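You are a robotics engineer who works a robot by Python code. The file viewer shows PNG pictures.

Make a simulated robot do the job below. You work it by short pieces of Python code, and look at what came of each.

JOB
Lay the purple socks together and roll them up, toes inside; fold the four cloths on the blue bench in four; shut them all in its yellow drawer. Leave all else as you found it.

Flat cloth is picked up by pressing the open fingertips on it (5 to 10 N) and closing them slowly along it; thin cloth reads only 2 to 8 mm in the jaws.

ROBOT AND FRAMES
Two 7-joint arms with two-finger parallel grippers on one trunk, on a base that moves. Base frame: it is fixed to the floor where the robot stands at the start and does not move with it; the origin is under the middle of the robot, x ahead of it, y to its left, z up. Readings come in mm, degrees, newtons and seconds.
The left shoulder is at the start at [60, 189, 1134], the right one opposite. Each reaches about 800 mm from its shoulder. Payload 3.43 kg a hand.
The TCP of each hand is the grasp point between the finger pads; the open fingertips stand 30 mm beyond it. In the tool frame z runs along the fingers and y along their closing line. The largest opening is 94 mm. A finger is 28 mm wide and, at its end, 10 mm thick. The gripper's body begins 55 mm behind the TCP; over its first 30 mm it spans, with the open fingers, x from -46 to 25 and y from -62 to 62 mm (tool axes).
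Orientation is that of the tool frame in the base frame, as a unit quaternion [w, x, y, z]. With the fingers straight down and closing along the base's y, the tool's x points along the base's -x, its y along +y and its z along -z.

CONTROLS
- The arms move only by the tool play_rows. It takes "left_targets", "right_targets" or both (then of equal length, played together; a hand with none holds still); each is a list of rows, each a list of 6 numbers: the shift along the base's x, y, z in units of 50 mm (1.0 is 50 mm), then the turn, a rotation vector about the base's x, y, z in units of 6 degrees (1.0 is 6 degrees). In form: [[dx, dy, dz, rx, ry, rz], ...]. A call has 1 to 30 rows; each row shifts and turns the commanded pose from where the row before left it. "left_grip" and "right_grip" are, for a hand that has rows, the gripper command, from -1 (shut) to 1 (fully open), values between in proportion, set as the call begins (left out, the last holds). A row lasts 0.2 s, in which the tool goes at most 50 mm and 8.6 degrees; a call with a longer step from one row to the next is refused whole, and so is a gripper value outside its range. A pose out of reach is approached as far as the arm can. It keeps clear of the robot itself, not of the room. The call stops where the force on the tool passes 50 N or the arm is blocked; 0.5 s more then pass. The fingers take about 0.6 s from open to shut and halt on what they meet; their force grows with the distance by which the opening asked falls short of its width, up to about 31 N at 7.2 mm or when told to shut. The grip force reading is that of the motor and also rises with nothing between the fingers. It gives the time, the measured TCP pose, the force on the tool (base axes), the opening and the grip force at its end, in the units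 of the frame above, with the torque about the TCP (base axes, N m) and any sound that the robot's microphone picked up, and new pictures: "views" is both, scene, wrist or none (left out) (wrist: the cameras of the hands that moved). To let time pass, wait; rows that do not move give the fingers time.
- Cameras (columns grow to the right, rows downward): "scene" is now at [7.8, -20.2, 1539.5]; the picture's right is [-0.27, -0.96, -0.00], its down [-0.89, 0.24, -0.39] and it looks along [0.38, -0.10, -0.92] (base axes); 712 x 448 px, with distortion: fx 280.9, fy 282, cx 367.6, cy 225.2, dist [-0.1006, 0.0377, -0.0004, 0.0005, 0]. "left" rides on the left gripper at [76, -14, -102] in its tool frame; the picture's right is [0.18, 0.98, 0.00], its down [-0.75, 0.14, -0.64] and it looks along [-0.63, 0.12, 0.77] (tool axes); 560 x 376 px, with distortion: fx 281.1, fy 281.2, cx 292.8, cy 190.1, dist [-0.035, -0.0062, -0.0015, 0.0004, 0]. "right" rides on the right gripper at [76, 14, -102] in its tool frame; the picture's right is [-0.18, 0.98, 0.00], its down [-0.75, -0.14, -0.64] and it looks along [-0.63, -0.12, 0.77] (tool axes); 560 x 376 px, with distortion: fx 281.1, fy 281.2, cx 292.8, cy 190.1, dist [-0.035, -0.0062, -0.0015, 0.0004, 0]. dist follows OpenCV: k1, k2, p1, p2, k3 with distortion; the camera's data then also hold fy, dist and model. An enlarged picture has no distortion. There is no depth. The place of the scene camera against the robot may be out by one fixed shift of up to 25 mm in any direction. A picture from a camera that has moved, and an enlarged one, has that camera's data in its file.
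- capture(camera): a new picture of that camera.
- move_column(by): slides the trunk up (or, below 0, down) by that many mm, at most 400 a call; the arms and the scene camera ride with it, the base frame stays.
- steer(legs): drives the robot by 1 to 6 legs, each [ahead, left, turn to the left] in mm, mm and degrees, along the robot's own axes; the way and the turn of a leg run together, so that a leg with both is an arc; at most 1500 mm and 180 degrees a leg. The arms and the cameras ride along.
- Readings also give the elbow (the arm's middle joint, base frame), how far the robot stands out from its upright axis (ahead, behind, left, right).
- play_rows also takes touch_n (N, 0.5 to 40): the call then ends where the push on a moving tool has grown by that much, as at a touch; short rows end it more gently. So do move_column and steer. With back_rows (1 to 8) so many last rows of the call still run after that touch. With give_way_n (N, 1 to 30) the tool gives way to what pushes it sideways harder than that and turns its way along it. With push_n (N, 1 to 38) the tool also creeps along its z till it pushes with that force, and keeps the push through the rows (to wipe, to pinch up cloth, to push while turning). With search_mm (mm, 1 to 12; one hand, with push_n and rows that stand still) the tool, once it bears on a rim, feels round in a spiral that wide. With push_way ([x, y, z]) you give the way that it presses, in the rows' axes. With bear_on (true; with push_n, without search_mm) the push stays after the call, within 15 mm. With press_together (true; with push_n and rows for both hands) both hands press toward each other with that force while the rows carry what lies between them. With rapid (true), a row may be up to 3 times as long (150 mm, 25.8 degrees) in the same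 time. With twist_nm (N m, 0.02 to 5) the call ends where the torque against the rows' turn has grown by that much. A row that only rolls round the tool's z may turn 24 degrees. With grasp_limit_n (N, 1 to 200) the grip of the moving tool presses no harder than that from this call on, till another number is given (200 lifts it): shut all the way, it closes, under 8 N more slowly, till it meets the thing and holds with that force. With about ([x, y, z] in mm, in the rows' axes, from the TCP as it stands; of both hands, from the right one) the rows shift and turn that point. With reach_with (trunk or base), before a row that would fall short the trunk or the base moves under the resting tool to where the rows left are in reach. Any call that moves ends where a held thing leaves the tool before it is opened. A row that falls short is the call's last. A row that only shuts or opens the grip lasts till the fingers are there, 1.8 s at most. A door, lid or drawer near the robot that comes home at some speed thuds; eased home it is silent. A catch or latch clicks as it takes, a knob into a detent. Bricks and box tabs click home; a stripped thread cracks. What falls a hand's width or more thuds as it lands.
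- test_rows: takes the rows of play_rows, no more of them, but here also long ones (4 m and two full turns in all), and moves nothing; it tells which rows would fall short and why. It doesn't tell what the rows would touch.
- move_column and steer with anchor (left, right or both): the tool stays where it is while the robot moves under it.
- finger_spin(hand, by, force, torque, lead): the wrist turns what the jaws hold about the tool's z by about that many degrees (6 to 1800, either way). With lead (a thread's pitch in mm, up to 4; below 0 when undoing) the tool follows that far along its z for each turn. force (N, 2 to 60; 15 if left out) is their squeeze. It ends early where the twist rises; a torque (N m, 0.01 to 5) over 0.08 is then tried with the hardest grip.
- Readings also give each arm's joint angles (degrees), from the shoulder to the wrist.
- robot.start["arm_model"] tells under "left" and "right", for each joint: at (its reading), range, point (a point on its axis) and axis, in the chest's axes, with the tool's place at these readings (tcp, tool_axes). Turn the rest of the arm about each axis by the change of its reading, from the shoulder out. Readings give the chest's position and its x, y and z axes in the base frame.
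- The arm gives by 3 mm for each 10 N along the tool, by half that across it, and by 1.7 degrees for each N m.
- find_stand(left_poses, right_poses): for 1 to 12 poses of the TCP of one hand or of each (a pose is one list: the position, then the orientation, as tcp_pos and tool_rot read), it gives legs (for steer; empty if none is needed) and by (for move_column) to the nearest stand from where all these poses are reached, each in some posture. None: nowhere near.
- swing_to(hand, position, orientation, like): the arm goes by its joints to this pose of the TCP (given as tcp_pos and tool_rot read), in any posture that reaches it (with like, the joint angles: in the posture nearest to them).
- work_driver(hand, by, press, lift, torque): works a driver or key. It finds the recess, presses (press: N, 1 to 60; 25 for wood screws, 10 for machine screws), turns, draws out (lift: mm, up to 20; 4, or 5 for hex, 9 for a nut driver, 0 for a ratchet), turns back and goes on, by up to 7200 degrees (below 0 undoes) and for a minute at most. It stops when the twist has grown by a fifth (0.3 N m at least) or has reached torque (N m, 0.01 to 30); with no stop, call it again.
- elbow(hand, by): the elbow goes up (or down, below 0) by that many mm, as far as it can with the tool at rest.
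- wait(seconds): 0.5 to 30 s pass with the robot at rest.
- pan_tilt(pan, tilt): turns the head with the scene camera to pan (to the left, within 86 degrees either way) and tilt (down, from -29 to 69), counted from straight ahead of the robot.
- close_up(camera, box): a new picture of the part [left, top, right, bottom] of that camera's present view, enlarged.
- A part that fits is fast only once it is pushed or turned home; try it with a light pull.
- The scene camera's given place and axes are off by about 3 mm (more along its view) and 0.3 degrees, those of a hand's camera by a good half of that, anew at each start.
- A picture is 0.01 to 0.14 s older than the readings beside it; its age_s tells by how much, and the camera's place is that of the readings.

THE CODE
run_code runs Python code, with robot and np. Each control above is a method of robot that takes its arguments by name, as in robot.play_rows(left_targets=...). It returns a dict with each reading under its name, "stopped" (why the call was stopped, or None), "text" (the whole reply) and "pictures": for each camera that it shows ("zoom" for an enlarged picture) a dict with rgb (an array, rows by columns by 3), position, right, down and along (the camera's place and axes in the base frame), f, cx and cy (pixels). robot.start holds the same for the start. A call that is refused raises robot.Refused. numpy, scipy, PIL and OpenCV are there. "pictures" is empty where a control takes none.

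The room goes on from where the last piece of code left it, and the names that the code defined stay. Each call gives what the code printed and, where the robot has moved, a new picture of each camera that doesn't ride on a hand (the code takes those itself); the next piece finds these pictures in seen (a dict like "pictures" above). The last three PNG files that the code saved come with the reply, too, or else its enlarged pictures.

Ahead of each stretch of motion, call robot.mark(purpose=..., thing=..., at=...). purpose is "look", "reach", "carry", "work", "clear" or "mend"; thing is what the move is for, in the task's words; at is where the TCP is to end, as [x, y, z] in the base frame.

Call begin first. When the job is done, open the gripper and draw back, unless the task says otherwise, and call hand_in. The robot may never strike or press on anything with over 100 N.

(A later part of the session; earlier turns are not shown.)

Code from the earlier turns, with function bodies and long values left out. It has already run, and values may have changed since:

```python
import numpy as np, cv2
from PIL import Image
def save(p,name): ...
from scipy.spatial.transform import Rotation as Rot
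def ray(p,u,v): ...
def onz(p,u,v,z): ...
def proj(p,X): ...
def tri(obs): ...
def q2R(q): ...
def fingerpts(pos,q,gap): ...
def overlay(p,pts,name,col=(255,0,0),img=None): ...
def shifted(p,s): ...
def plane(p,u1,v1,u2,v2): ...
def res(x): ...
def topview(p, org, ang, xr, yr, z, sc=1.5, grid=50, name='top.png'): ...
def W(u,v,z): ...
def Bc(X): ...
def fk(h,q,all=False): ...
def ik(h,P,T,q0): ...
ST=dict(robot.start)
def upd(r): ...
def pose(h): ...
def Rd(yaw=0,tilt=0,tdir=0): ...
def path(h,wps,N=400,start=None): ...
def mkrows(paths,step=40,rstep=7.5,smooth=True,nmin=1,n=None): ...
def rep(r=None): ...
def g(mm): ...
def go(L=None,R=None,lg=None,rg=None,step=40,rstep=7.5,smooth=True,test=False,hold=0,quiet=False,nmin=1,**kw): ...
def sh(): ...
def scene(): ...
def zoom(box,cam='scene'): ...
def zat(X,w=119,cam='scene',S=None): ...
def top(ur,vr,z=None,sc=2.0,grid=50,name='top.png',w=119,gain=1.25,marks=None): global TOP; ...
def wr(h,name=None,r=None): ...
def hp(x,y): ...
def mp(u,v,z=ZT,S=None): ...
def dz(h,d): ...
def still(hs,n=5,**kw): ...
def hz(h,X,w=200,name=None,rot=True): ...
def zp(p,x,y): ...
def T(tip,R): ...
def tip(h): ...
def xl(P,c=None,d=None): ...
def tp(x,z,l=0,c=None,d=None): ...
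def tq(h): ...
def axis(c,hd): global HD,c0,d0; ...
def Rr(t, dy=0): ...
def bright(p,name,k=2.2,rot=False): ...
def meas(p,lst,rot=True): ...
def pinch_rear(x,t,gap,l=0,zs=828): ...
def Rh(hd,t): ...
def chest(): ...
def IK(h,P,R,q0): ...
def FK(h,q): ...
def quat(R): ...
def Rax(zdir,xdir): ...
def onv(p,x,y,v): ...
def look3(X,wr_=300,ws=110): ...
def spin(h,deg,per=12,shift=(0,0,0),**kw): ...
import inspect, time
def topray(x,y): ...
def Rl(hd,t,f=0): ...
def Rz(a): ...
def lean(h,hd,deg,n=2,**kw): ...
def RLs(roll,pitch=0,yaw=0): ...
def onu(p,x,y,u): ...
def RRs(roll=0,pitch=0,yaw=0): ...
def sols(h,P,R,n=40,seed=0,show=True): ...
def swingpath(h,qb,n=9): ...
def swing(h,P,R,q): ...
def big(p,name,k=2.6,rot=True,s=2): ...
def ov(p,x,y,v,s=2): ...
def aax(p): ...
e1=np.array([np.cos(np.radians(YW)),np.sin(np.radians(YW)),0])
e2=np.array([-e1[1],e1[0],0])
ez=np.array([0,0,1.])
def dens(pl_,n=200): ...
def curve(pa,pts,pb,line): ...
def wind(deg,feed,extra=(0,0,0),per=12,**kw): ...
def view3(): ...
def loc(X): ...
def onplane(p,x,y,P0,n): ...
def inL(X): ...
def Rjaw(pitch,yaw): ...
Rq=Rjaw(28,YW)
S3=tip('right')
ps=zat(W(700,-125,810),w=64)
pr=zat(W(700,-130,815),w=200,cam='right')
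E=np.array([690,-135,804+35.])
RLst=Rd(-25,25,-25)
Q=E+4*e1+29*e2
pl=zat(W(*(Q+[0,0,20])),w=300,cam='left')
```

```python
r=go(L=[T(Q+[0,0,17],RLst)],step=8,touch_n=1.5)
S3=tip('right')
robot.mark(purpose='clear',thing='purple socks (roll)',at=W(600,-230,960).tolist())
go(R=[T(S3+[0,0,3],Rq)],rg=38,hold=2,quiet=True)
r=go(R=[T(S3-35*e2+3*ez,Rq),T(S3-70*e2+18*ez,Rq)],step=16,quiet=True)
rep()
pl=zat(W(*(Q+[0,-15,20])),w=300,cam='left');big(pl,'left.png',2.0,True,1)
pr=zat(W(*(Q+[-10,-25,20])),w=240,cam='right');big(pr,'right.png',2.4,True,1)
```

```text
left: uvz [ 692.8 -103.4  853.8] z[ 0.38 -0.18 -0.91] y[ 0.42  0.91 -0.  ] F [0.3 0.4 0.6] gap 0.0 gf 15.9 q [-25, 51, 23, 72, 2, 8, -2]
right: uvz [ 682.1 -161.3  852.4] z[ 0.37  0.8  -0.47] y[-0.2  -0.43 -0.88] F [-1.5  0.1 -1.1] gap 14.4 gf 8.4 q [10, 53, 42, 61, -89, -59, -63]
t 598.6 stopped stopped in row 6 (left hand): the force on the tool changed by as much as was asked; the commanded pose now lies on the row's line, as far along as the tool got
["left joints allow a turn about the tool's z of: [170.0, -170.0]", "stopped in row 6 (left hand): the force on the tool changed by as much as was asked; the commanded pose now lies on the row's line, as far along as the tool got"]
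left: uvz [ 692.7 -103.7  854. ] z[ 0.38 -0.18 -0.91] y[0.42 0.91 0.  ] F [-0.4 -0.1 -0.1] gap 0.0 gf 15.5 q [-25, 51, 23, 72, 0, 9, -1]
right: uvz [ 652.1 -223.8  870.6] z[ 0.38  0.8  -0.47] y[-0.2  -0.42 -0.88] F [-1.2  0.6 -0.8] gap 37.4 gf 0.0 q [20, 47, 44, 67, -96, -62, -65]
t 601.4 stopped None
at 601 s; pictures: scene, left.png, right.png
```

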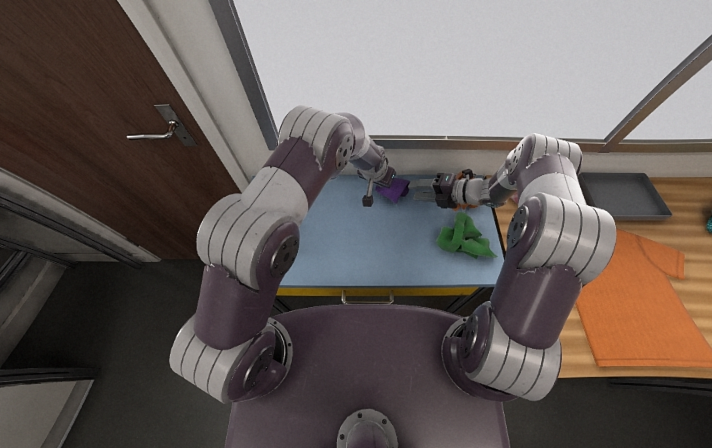

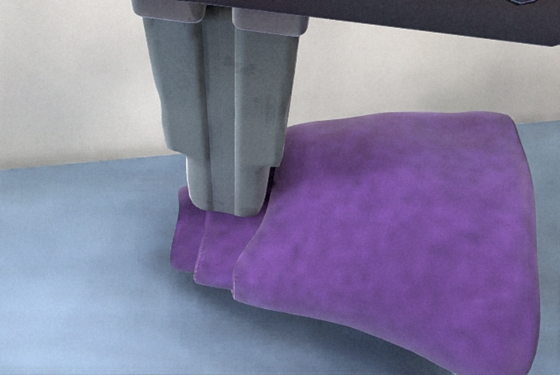

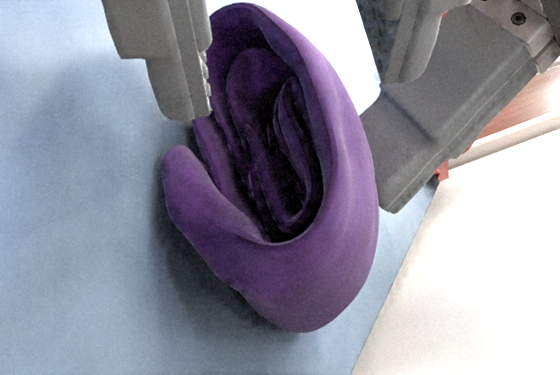

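```python
robot.mark(purpose='reach',thing='white cloth',at=W(500,290,930).tolist())
r=go(L=[T(Q+[-20,10,90],RLst),T((600,120,950),Rd(-10,10,-10)),T((500,290,930),Rd(0))],R=[T(S3-85*e2-10*e1+50*ez,Rq),T((560,-260,960),Rq),T((520,-280,1000),Rq)],lg=36,step=34)
ps=zat(W(695,-135,810),w=64);big(ps,'z.png',2.4,False,1)
top((620,780),(-220,-40),sc=4,grid=25,name='top.png',w=64,gain=2.0,z=815)
```

```text
left: uvz [500.5 289.7 960.2] z[ 0. -0. -1.] y[ 0.  1. -0.] F [ 0.   0.  -0.3] gap 35.9 gf 0.1 q [28, 16, 27, 105, 1, 31, -28]
right: uvz [ 509.5 -304.1 1014.6] z[ 0.37  0.8  -0.47] y[-0.2  -0.43 -0.88] F [-1.2  0.3 -1.1] gap 37.4 gf 0.0 q [42, 12, 46, 98, -117, -71, -66]
t 605.0 stopped None
["left joints allow a turn about the tool's z of: [140.0, -200.0]", "right joints allow a turn about the tool's z of: [240.0, -120.0]"]
at 605 s; pictures: scene, z.png, top.png
```

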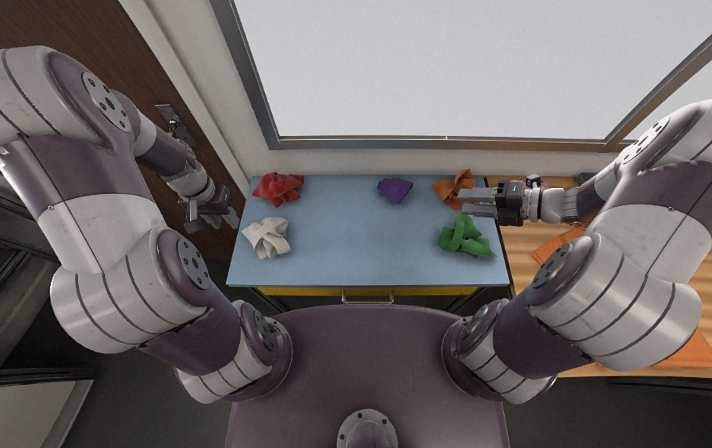

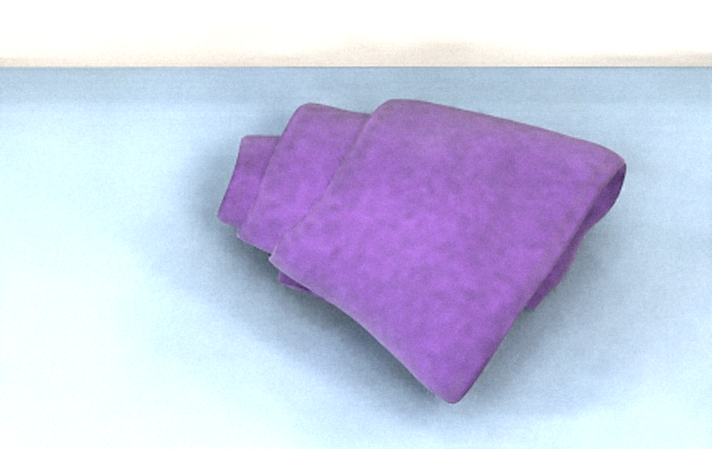

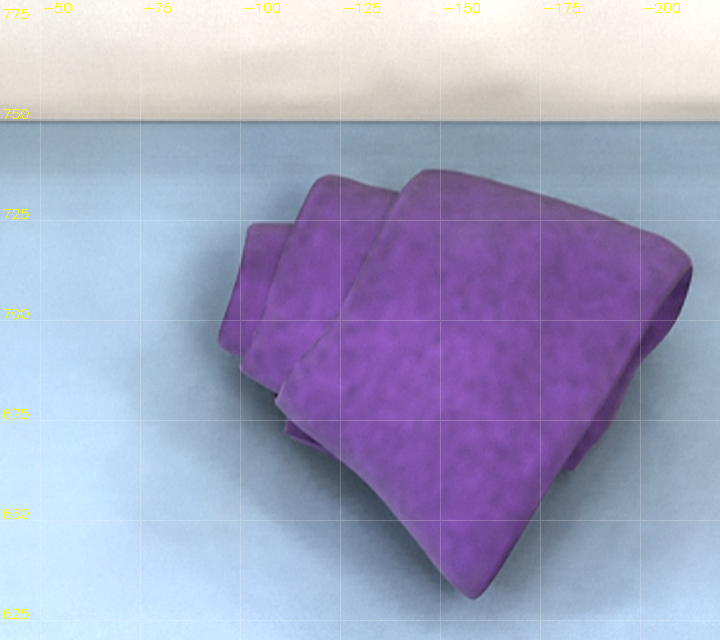

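```python
pl=zat(W(490,245,800),w=170,cam='left');big(pl,'left.png',1.2,True,2)
ps=zat(W(490,245,800),w=60);big(ps,'z.png',1.2,False,1)
```

```text
at 605 s; pictures: left.png, z.png
```

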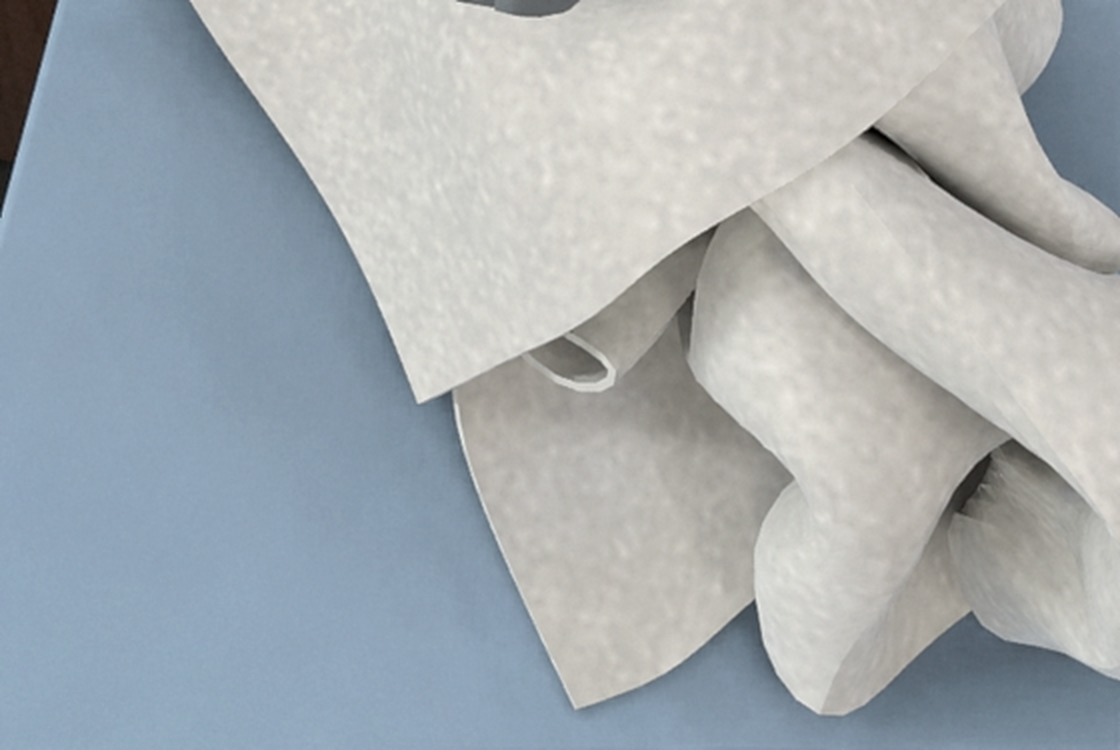

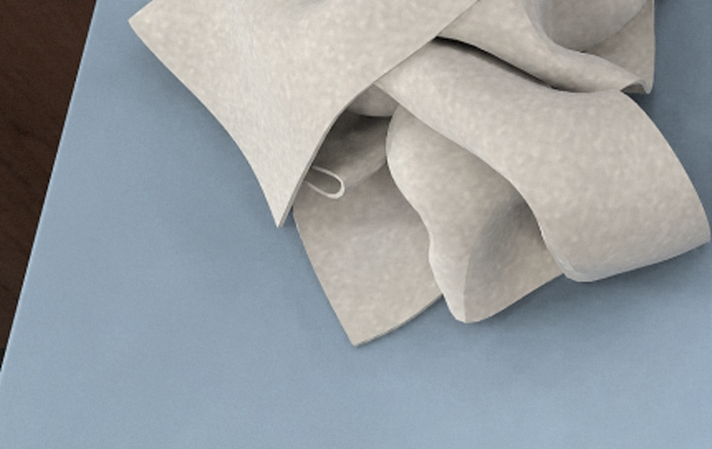

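```python
ZL=797.5;ZR=803.5
def px(p,x,y,z,s=1,rot=True): return Bc(onz(p,*(zp(p,x/s,y/s) if rot else (x/s,y/s)),z))
c=px(pl,577,708,ZL+1,2);h1=px(pl,490,510,ZL+1,2);h2=px(pl,700,650,ZL+1,2);lump=px(pl,760,560,ZL+10,2)
print(c.round(0),h1.round(0),h2.round(0),lump.round(0),px(ps,356,346,796,1,False).round(0))
def hdg(a,b): return np.degrees(np.arctan2(b[1]-a[1],b[0]-a[0]))
print(hdg(c,h1),hdg(c,h2))
X,e=tri([(ps,280,226),(pl,*zp(pl,419/2,403/2))]);print('Ca',Bc(X).round(0),e)
X,e=tri([(ps,356,346),(pl,*zp(pl,577/2,708/2))]);print('Cb',Bc(X).round(0),e)
```

```text
[458. 240. 798.] [478. 252. 798.] [467. 225. 798.] [477. 219. 808.] [458. 240. 796.]
32.52319276861991 -58.99482225693942
Ca [489. 263. 801.] [0.2, 0.2]
Cb [458. 240. 796.] [0.5, 0.5]
at 605 s; pictures: none, as the robot has not moved
```

```python
ZTB={'left':797.5,'right':803.5}
def GO(h,wps,**kw):
    gp=kw.pop('gap',None)
    if gp is not None: kw['lg' if h=='left' else 'rg']=gp
    return go(**{('L' if h=='left' else 'R'):wps},**kw)
def ST_(h,n,gap=None,**kw):
    if gap is not None: kw['lg' if h=='left' else 'rg']=gap
    return still([h],n,**kw)
def press(h,xy,R,zs=12,push=6,pic='a.png',k=1.3):
    "from the hover pose down to the bench, and press"
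    z0=ZTB[h]
    GO(h,[T((xy[0],xy[1],z0+zs),R)],step=16,quiet=True)
    GO(h,[T((xy[0],xy[1],z0-4),R)],step=5,touch_n=2.5,quiet=True)
    ST_(h,2,push_n=push,quiet=True);tq(h);print('tip',tip(h).round(1))
    if pic: bright(zat(W(*tip(h)),w=260,cam=h),pic,k,True)
def shut(h,push=6,pic='b.png',k=1.3,lim=20):
    ST_(h,5,gap=0,grasp_limit_n=lim,push_n=push,quiet=True);print('gap',ST[h+'_finger_gap'],ST[h+'_finger_force']);tq(h)
    if pic: bright(zat(W(*tip(h)),w=260,cam=h),pic,k,True)
Rc=Rh(180,2.2)
robot.mark(purpose='reach',thing='white cloth (corner)',at=T((463,240,798),Rc)[0].tolist())
GO('left',[T((470,262,880),Rd(-60)),T((462,240,835),Rc)],gap=30,step=24,quiet=True)
press('left',(463,240),Rc)
```

```text
left tool F [ 0.5  0.9 -7.9] T [ 0.151 -0.024 -0.031] load at y -19.2
tip [462.5 240.7 798.8]
at 612 s; pictures: scene, a.png
```

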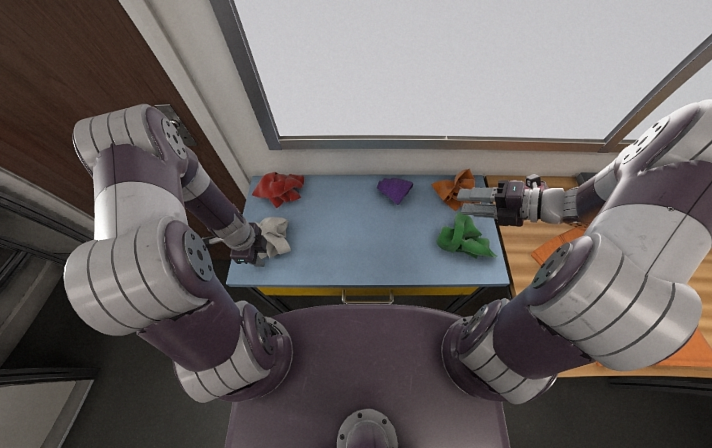

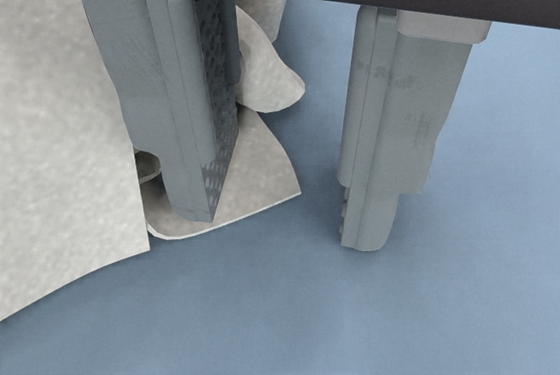

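```python
lean('left',0,1.3,push_n=6);tq('left')
shut('left')
```

```text
left tool F [ 1.1 -0.7 -6.6] T [-0.138  0.032 -0.019] load at y 20.8
gap 1.5 19.0
left tool F [ 0.3  0.8 -6.8] T [-0.083 -0.022 -0.001] load at y 12.3
at 615 s; pictures: scene, b.png
```

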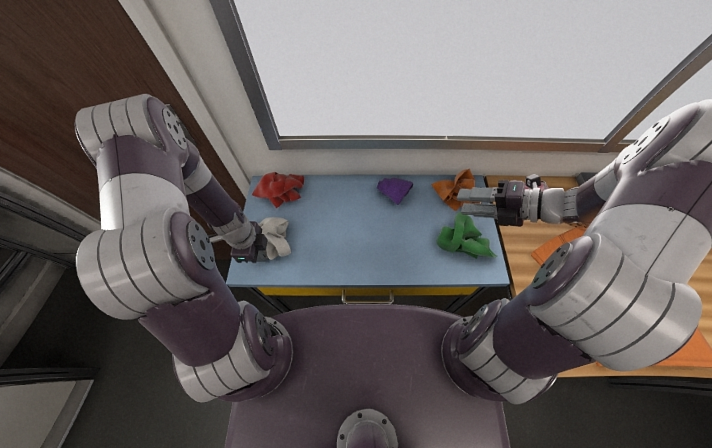

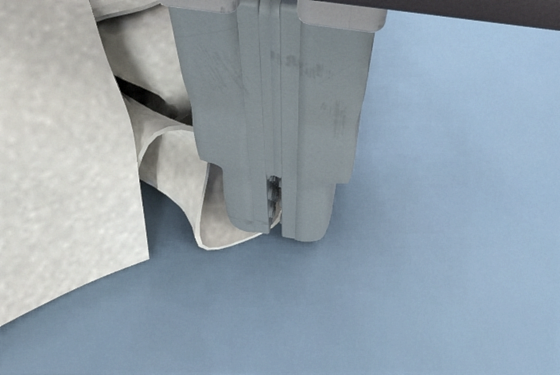

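```python
wps=[T((470,222,850),Rh(180,3)),T((500,150,990),Rh(175,14)),T((545,50,1205),Rh(170,38))]
r=GO('left',wps,test=True)
if 'every row' in r['text']:
    robot.mark(purpose='work',thing='white cloth (shake out and fold)',at=wps[-1][0].tolist())
    GO('left',wps,step=26,hold=2)
    time.sleep(2.2)
    Xc=W(545,50,1000)
    ps=zat(Xc,w=200);big(ps,'z.png',1.3,False,1)
    pr=wr('right');pl=wr('left')
```

```text
12 every row is in reach
left: uvz [ 526.1   53.2 1226.9] z[ 0.6  -0.11 -0.79] y[ 0.78 -0.14  0.61] F [-0.4  0.  -0.6] gap 1.5 gf 19.0 q [-14, -18, 7, 122, -4, 31, -83]
right: uvz [ 509.  -304.2 1014.8] z[ 0.37  0.8  -0.47] y[-0.2  -0.43 -0.88] F [-1.   0.1 -1.2] gap 37.4 gf 0.1 q [42, 11, 49, 96, -117, -71, -66]
t 619.1 stopped None
["left joints allow a turn about the tool's z of: [90.0, -250.0]"]
at 624 s; pictures: scene, z.png, right.png, left.png
```

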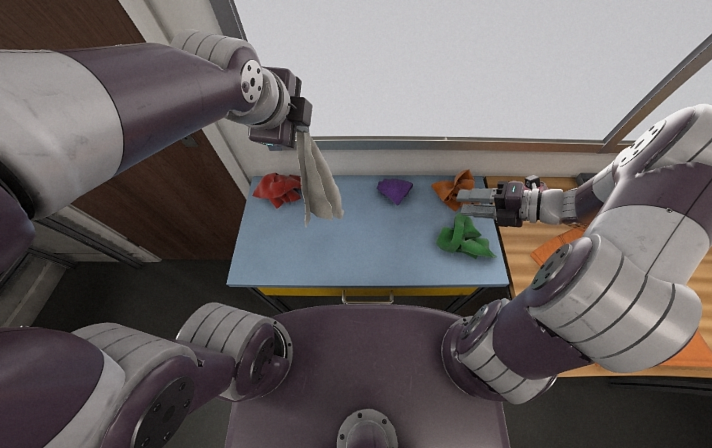

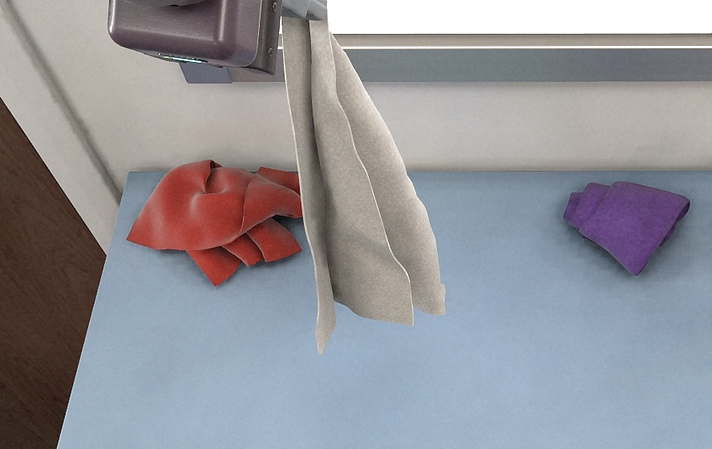

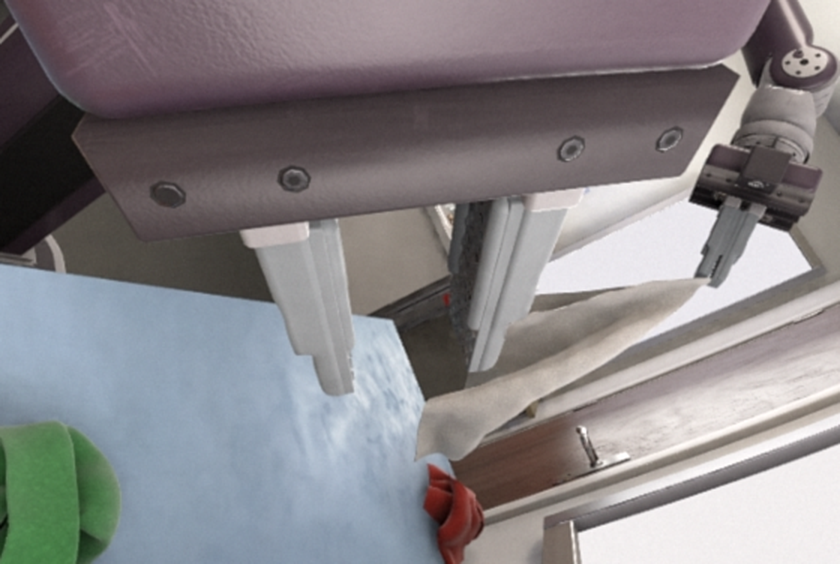

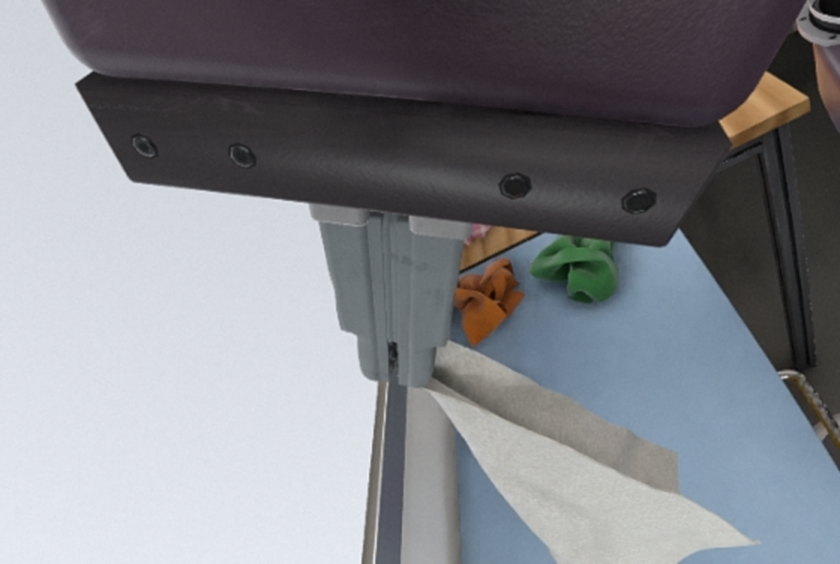

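```python
Xc=W(540,30,940)
ps=zat(Xc,w=110);big(ps,'z.png',1.4,False,1)
pl=zat(Xc,w=260,cam='left');big(pl,'left.png',1.3,True,1)
pr=zat(Xc,w=200,cam='right');big(pr,'right.png',1.4,True,1)
```

```text
at 624 s; pictures: z.png, left.png, right.png
```

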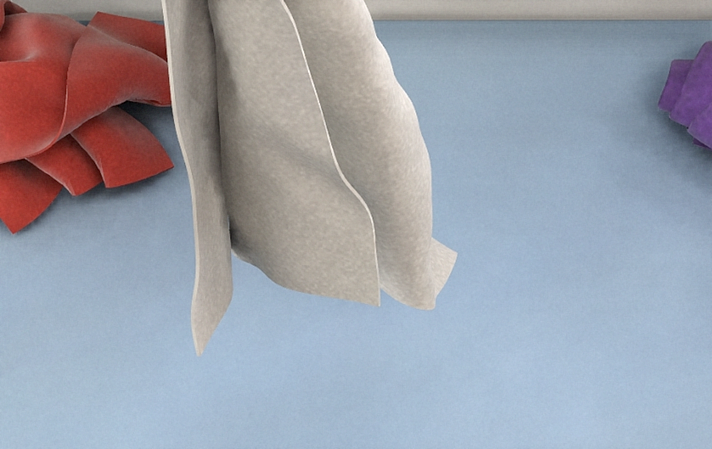

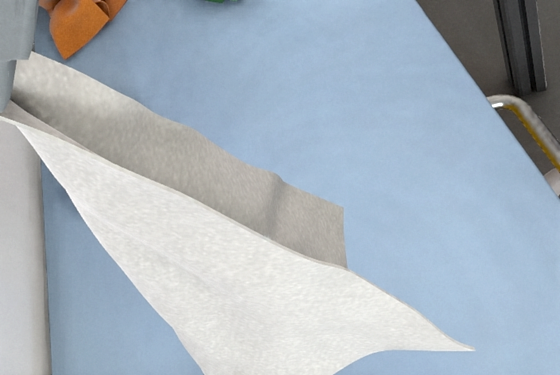

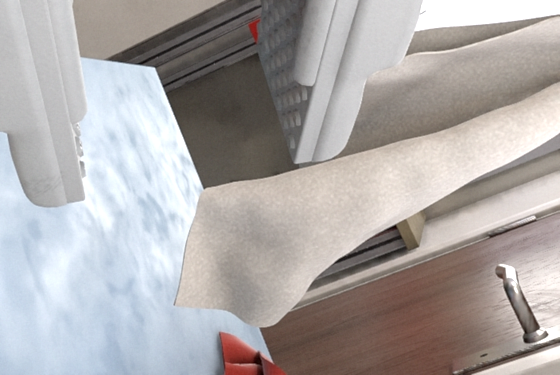

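```python
Tp=W(*tip('left'))
for nm,a,b in [('Lcorner',(198,355),(474,350)),('Rcorner',(379,306),(343,207)),('Rkink',(370,212),(277,173))]:
    X,e=tri([(ps,*a),(pl,*zp(pl,*b))]);print(nm,Bc(X).round(0),e,np.linalg.norm(X-Tp).round(0))
for nm,a,b in [('far',(457,253),(175,305)),('farfold',(433,309),(204,189))]:
    X,e=tri([(ps,*a),(pr,*zp(pr,*b))]);print(nm,Bc(X).round(0),e,np.linalg.norm(X-Tp).round(0))
print(tip('left'))
```

```text
Lcorner [464.  78. 973.] [0.7, 0.7] 245.0
Rcorner [487.  15. 969.] [0.5, 0.5] 244.0
Rkink [ 503.   13. 1012.] [3.3, 3.3] 200.0
far [578.  -2. 867.] [2.4, 2.4] 342.0
farfold [526.   3. 906.] [2.5, 2.5] 302.0
[ 544.17160697   49.93791931 1203.20402322]
at 624 s; pictures: none, as the robot has not moved
```

```python
Cn=Bc(tri([(ps,379,306),(pl,*zp(pl,343,207))])[0])
for X,e in curve(pl,[zp(pl,345,240),zp(pl,346,266)],ps,[(379,306),(340,299),(290,290),(232,250)]): print('bottom hem',Bc(X).round(0),e)
for X,e in curve(pl,[zp(pl,310,192),zp(pl,277,173),zp(pl,200,135)],ps,[(379,306),(375,240),(370,212),(340,170),(315,90),(290,10)]): print('up hem',Bc(X).round(0),e)
for X,e in curve(ps,[(432,250),(430,170),(400,90)],pr,[zp(pr,204,189),zp(pr,300,168),zp(pr,450,128),zp(pr,560,85)]): print('far fold',Bc(X).round(0),e)
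```

```text
bottom hem [493.  27. 962.] [0.0, 0.0]
bottom hem [498.  37. 958.] [0.0, 0.0]
up hem [496.  15. 993.] [0.1, 0.1]
up hem [ 501.   23. 1038.] [0.1, 0.1]
up hem [ 514.   30. 1099.] [0.1, 0.1]
far fold [533.   1. 935.] [0.2, 0.2]
far fold [539.  -2. 980.] [0.2, 0.2]
far fold [ 545.    6. 1022.] [0.1, 0.1]
at 624 s; pictures: none, as the robot has not moved
```

```python
def RH(h,lin,fwd=0,yaw=0):
    "closing along u, camera outside; fingers lean inward by lin and ahead by fwd"
    s=1 if h=='left' else -1;a=np.radians(lin)
    z=np.array([0,-s*np.sin(a),-np.cos(a)]);x=np.array([0,s*np.cos(a),-np.sin(a)])
    Q_=Rz(yaw)*Rot.from_rotvec([0,-np.radians(fwd),0]);return Rax(Q_.apply(z),Q_.apply(x))
Rg=RRs(180,5,-32);zg=Bc(Rg.as_matrix()[:,2]);Gp=np.array([499,32,977.])
wps=[T((470,-140,1000),RRs(135,15,-28)),T(Gp-zg*70,Rg)]
print((pose('right')[1].inv()*wps[0][1]).as_rotvec(degrees=True).round(0))
wps=[T((470,-140,1000),RRs(135,15,-28)),T(Gp-zg*70,Rg),T(Gp,Rg),T((480,-100,1010),RH('right',55,0,-15)),T((420,-180,1040),RH('right',25,5)),T((600,-180,930),RH('right',22,10)),T((450,-180,815),RH('right',22,35))]
r=GO('right',wps,test=True)
```

```text
[14. -2. 46.]
45 right hand would fall short: row 23 (row 23: the arm would meet the robot's body; short by 3.0 mm and 0.0 degrees; the last pose is in reach with the trunk moved by -100.0 mm; with reach_with the robot looks for a place from which the rows are in reach)
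at 624 s; pictures: scene
```

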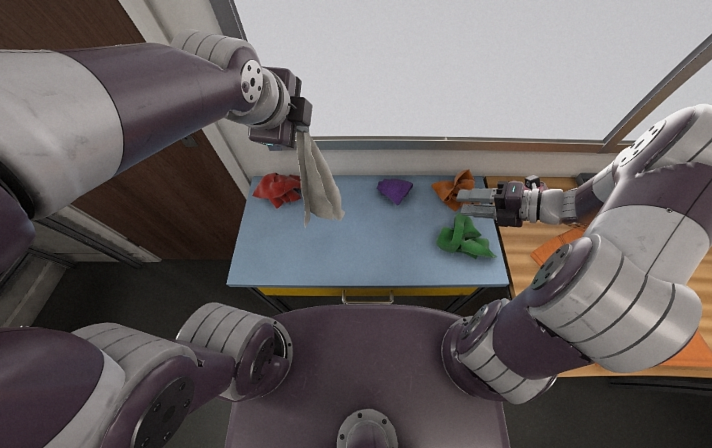

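```python
robot.mark(purpose='reach',thing='white cloth (second corner)',at=T(Gp,Rg)[0].tolist())
GO('right',wps[:2],gap=44,step=30)
time.sleep(1)
pr=zat(W(*Cn),w=260,cam='right');big(pr,'right.png',1.4,True,2)
ps=zat(W(*Cn),w=90);big(ps,'z.png',1.4,False,1)
```

```text
left: uvz [ 525.9   53.9 1226.9] z[ 0.6  -0.11 -0.79] y[ 0.78 -0.14  0.61] F [-0.2 -0.1 -0.7] gap 1.5 gf 19.7 q [-14, -18, 7, 121, -4, 33, -83]
right: uvz [447.1 -53.  985.6] z[ 0.53  0.85 -0.09] y[-0.85  0.53 -0.01] F [-2.3  0.5 -2.1] gap 44.5 gf 0.1 q [-9, 21, 62, 119, -50, -99, -17]
t 627.9 stopped None
["right joints allow a turn about the tool's z of: [200.0, -170.0]"]
at 628 s; pictures: scene, right.png, z.png
```

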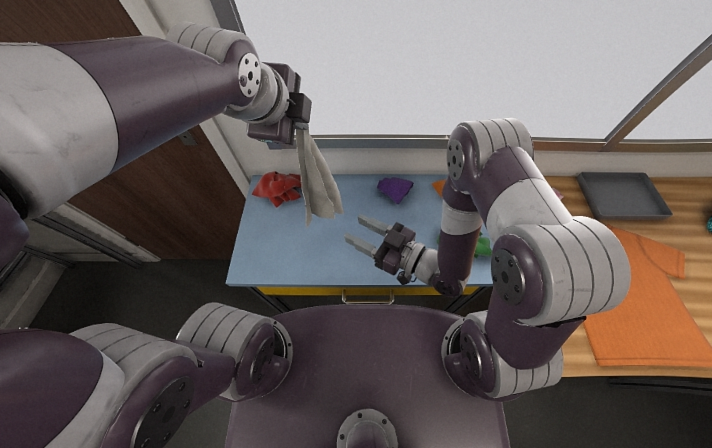

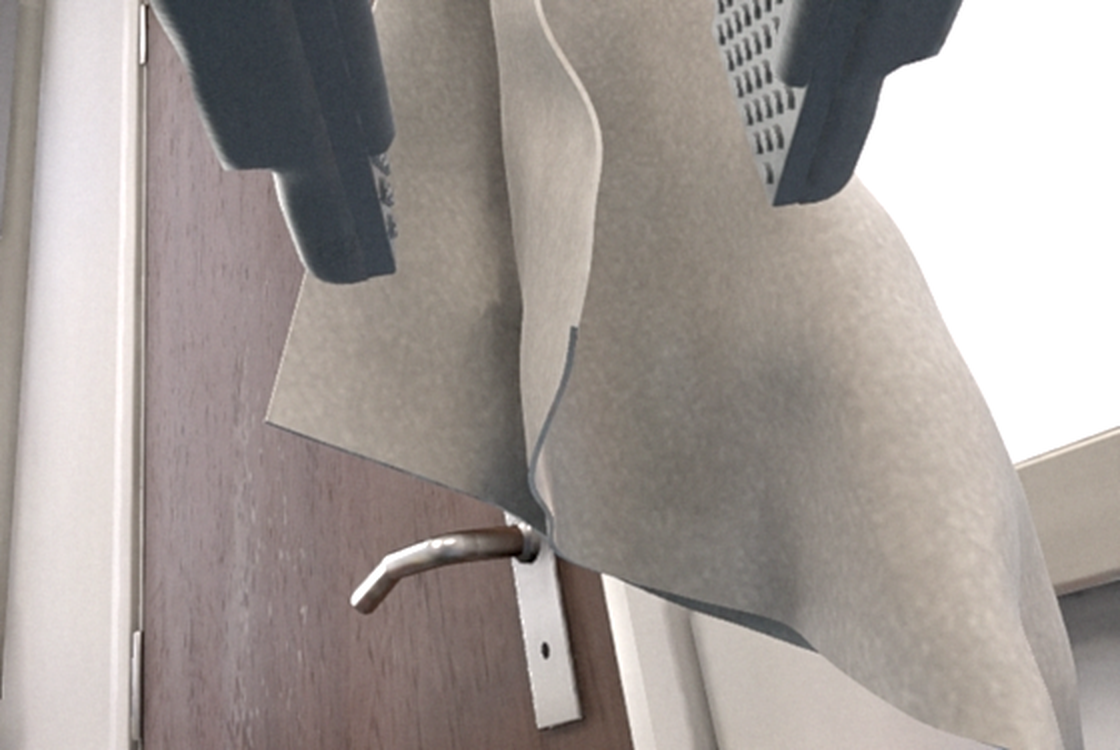

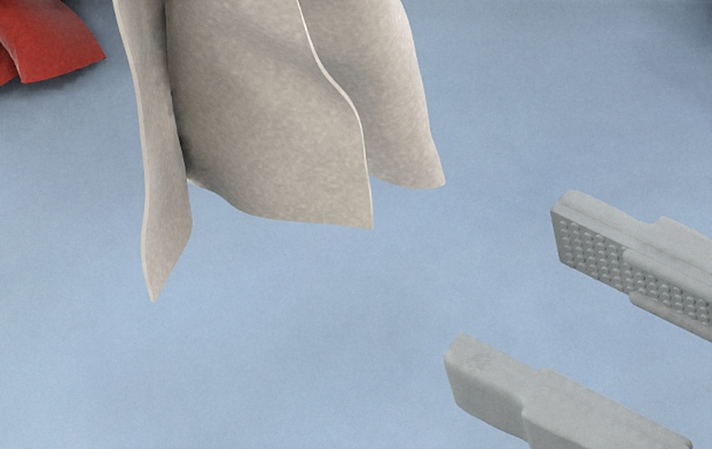

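```python
X,e=tri([(ps,373,228),(pr,*zp(pr,574/2,327/2))]);P,R=pose('right');c=R.inv().apply(X-P);print(Bc(X).round(0),c.round(0),e)
Pn=P+R.apply([c[0]-6,c[1],c[2]+22-30])
GO('right',[(Pn,None)],step=20,quiet=True)
ST_('right',5,gap=0,grasp_limit_n=20)
big(zat(W(*tip('right')),w=300,cam='right'),'right.png',1.4,True,1)
big(zat(W(*tip('right')),w=90),'z.png',1.4,False,1)
```

```text
[486.  10. 972.] [ 7.  0. 75.] [1.6, 1.6]
left: uvz [ 526.    54.1 1226.9] z[ 0.6  -0.11 -0.79] y[ 0.78 -0.14  0.61] F [-0.3 -0.  -0.4] gap 1.5 gf 18.7 q [-14, -18, 7, 121, -4, 33, -83]
right: uvz [481.2   3.9 978.7] z[ 0.53  0.85 -0.09] y[-0.85  0.53 -0.  ] F [-1.7  0.4 -2.5] gap 1.9 gf 19.0 q [-23, 25, 57, 112, -35, -96, -8]
t 632.4 stopped None
["right joints allow a turn about the tool's z of: [180.0, -170.0]"]
at 633 s; pictures: scene, right.png, z.png
```

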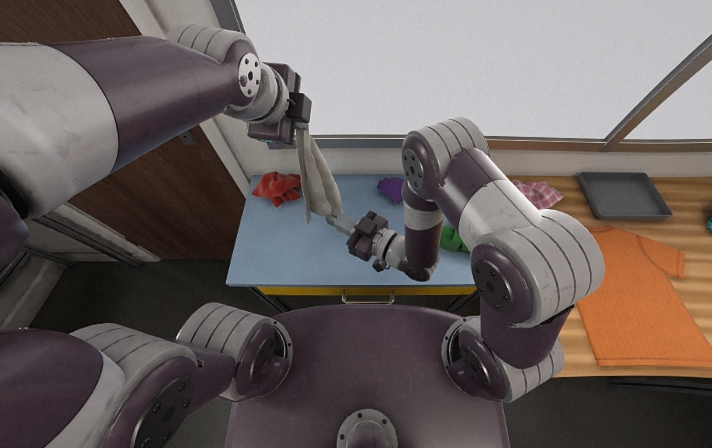

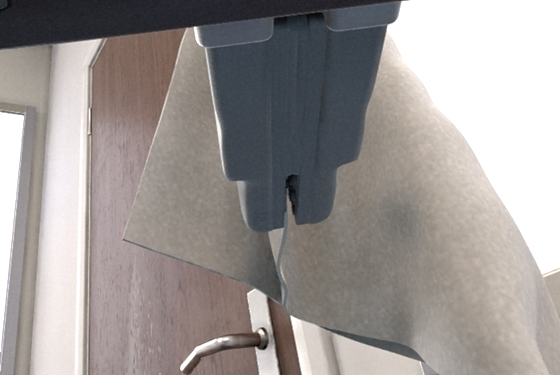

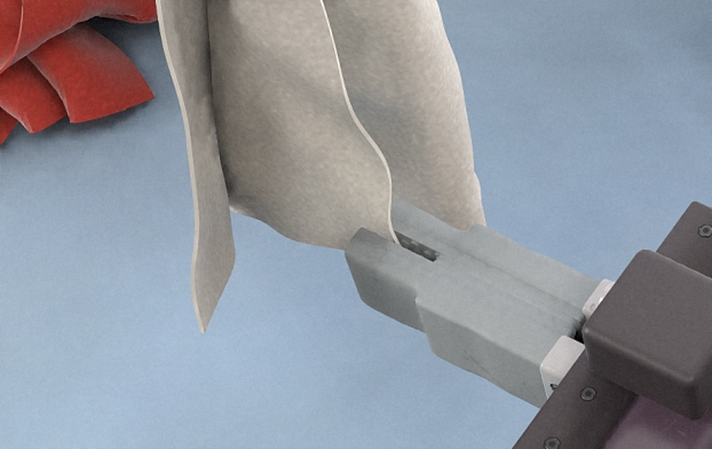

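```python
VC=-60
wl=[T((510,55,1170),RH('left',10,28,-5)),T((470,VC+115,1075),RH('left',22,16))]
wr_=[T((490,-90,1010),RH('right',58,4,-18)),T((470,VC-115,1081),RH('right',24,16))]
r=go(L=wl,R=wr_,test=True)
if 'every row' in r['text']:
    robot.mark(purpose='work',thing='white cloth (spread)',at=wr_[-1][0].tolist())
    go(L=wl,R=wr_,step=22,rstep=6,hold=2)
    time.sleep(2)
    big(zat(W(470,VC,980),w=230),'z.png',1.4,False,1)
    wr('left');wr('right')
```

```text
9 every row is in reach
left: uvz [ 461.6   65.6 1101.8] z[ 0.26 -0.37 -0.89] y[0.96 0.   0.28] F [-0.2 -0.2 -0.2] gap 1.5 gf 19.1 q [4, -11, 10, 136, 40, 37, -128]
right: uvz [ 462.4 -187.9 1107.2] z[ 0.25  0.41 -0.88] y[-0.96 -0.   -0.27] F [-0.7  0.8 -0.3] gap 1.9 gf 19.4 q [6, -12, 13, 133, -138, -41, 49]
t 636.3 stopped None
["left joints allow a turn about the tool's z of: [40.0, -300.0]", "right joints allow a turn about the tool's z of: [120.0, -220.0]"]
at 639 s; pictures: scene, z.png, left.png, right.png
```

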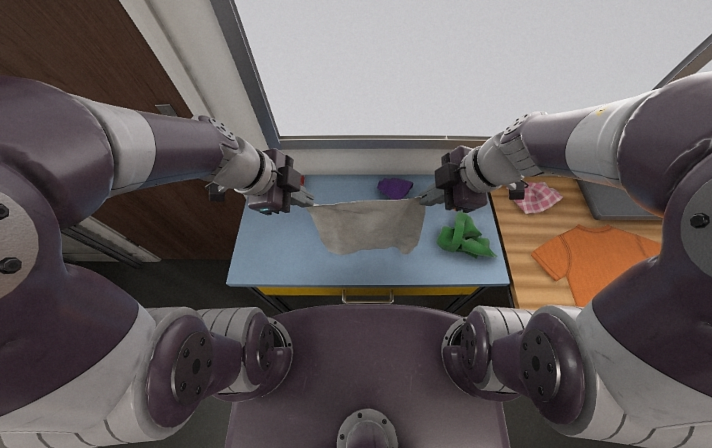

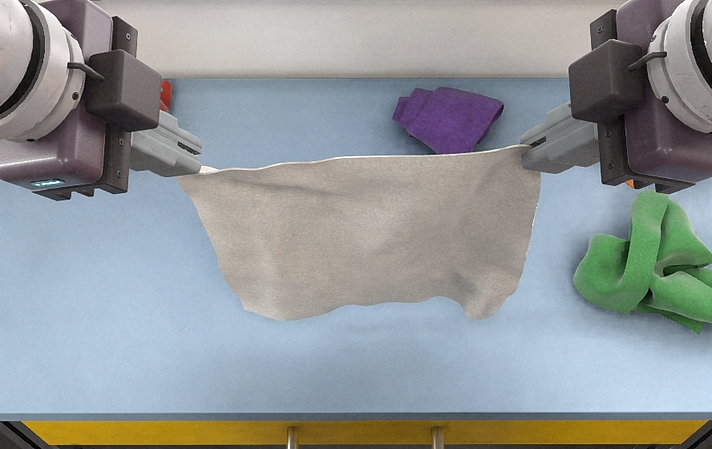

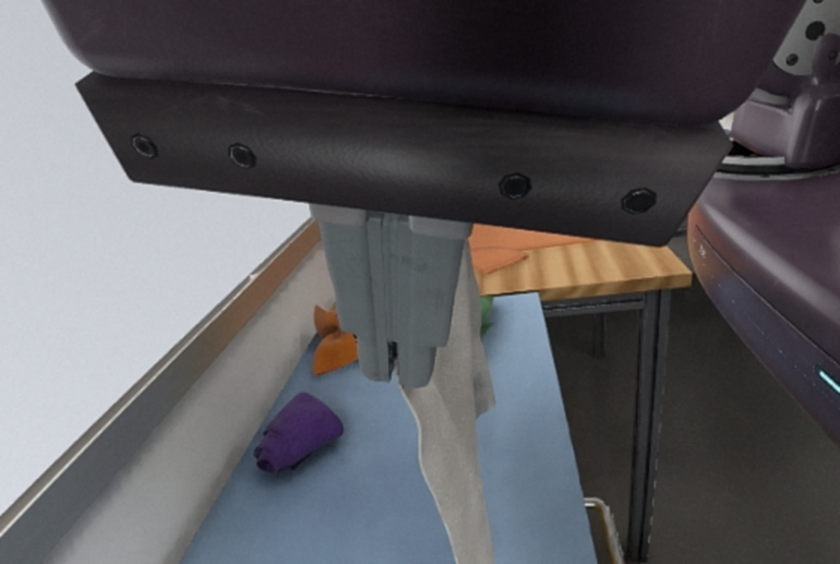

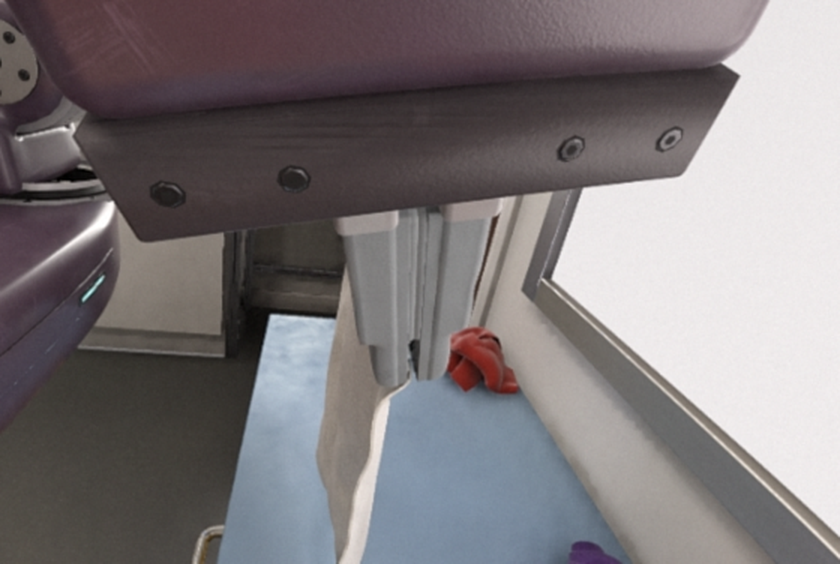

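```python
S=scene()
pa=zat(W(*tip('left')),w=50,S=S);pb=zat(W(*tip('right')),w=50,S=S)
def markp(p,Xs,name,k=1.4,rot=False,s=1):
    im=(255*np.clip(p['rgb']/255*k,0,1)**0.85).astype(np.uint8).copy()
    for X in Xs:
        u,v=proj(p,X)[0];cv2.circle(im,(int(round(u)),int(round(v))),3,(255,0,0),-1)
    im=Image.fromarray(im)
    if rot: im=im.rotate(180)
    im.resize((im.width*s,im.height*s),Image.LANCZOS).save(name)
def tipbox(h):
    P,R=pose(h);gp=ST[h+'_finger_gap']/2
    return [P+R.apply([x,y,30]) for x in(-12,12) for y in(-gp-10,0,gp+10)]
markp(pa,tipbox('left'),'a.png');markp(pb,tipbox('right'),'b.png')
ps=zat(W(470,VC,880),w=160);big(ps,'z.png',1.4,False,1)
```

```text
at 639 s; pictures: a.png, b.png, z.png
```

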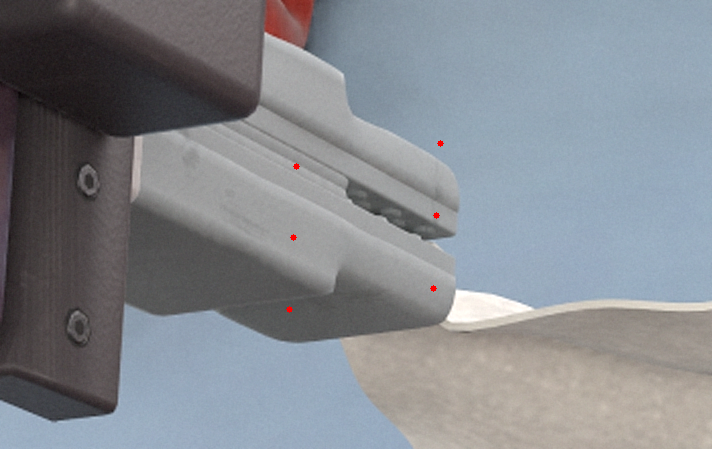

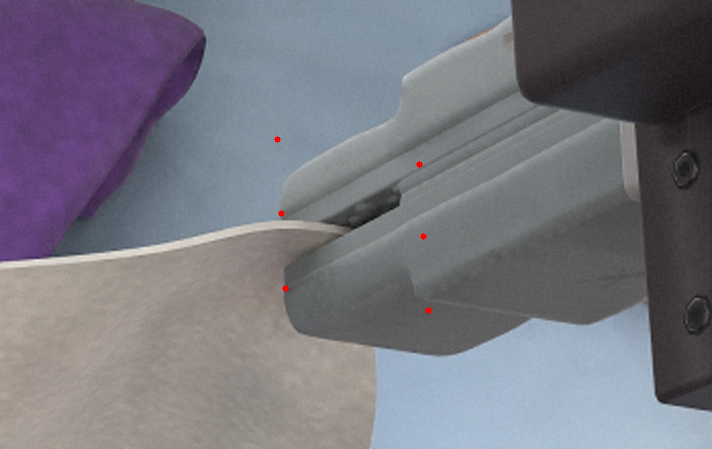

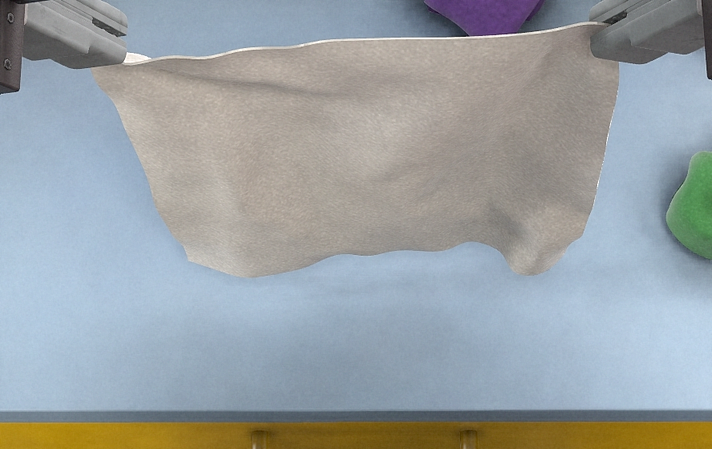

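```python
for xy in [(188,260),(248,277),(400,252),(528,276),(583,237)]: print([onu(ps,*xy,u) for u in (460,470,480)])
print(onu(pa,450,328,470),onu(pb,350,229,470))
DZ=-8;HS=118
def two(u,z,lin=22,fwd=10,hs=None,vc=None,dz=None):
    hs=HS if hs is None else hs;vc=VC if vc is None else vc;dz=DZ if dz is None else dz
    return T((u,vc+hs,z),RH('left',lin,fwd)),T((u,vc-hs,z+dz),RH('right',lin,fwd))
def go2(lst,**kw): return go(L=[a for a,b in lst],R=[b for a,b in lst],**kw)
lst=[two(400,1065,24,5),two(372,1020,24,0),two(440,1030,22,5),two(500,1010,22,5),two(600,925,22,5)]
r=go2(lst,test=True)
```

```text
[array([460.,  41., 851.]), array([470.,  44., 830.]), array([480.,  48., 808.])]
[array([460.,   7., 826.]), array([470.,   9., 804.]), array([480.,  11., 781.])]
[array([460., -87., 862.]), array([470., -87., 841.]), array([480., -88., 819.])]
[array([ 460., -167.,  827.]), array([ 470., -170.,  804.]), array([ 480., -173.,  782.])]
[array([ 460., -192.,  882.]), array([ 470., -197.,  861.]), array([ 480., -201.,  841.])]
[ 470.   47. 1048.] [ 470. -175. 1079.]
10 every row is in reach
at 639 s; pictures: scene
```

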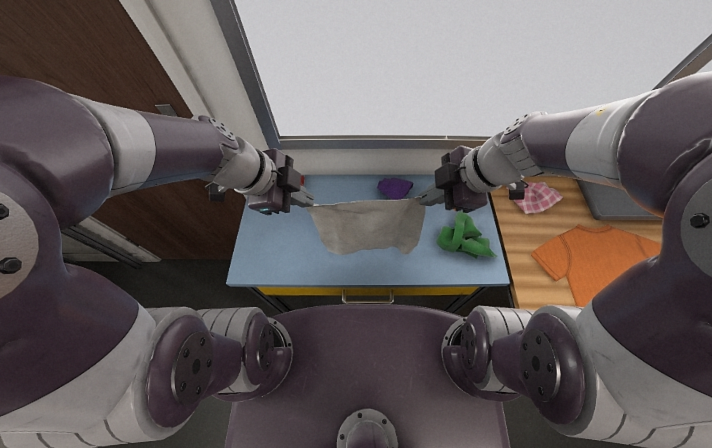

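```python
robot.mark(purpose='work',thing='white cloth (first fold)',at=two(607,917)[1][0].tolist())
lst=[two(385,1065,24,3),two(362,1030,24,0),two(362,1008,24,0)]
go2(lst,step=20,hold=2,quiet=True)
lst=[two(440,1010,22,3),two(510,1008,22,5),two(605,915,22,5)]
go2(lst,step=16)
top((390,680),(-240,120),sc=2.8,grid=25,name='top.png',w=100,gain=1.3,z=796)
wr('left');wr('right')
```

```text
left: uvz [603.   68.9 941.9] z[ 0.08 -0.37 -0.92] y[1.   0.   0.09] F [-0.   0.1 -0.5] gap 1.5 gf 19.4 q [2, 31, 20, 98, 42, 34, -129]
right: uvz [ 602.5 -188.5  934.6] z[ 0.08  0.37 -0.93] y[-1.   -0.   -0.09] F [-0.8  0.3 -0.2] gap 1.9 gf 18.2 q [2, 33, 19, 99, -137, -33, 49]
t 646.1 stopped None
["left joints allow a turn about the tool's z of: [40.0, -300.0]", "right joints allow a turn about the tool's z of: [120.0, -230.0]"]
at 646 s; pictures: scene, top.png, left.png, right.png
```

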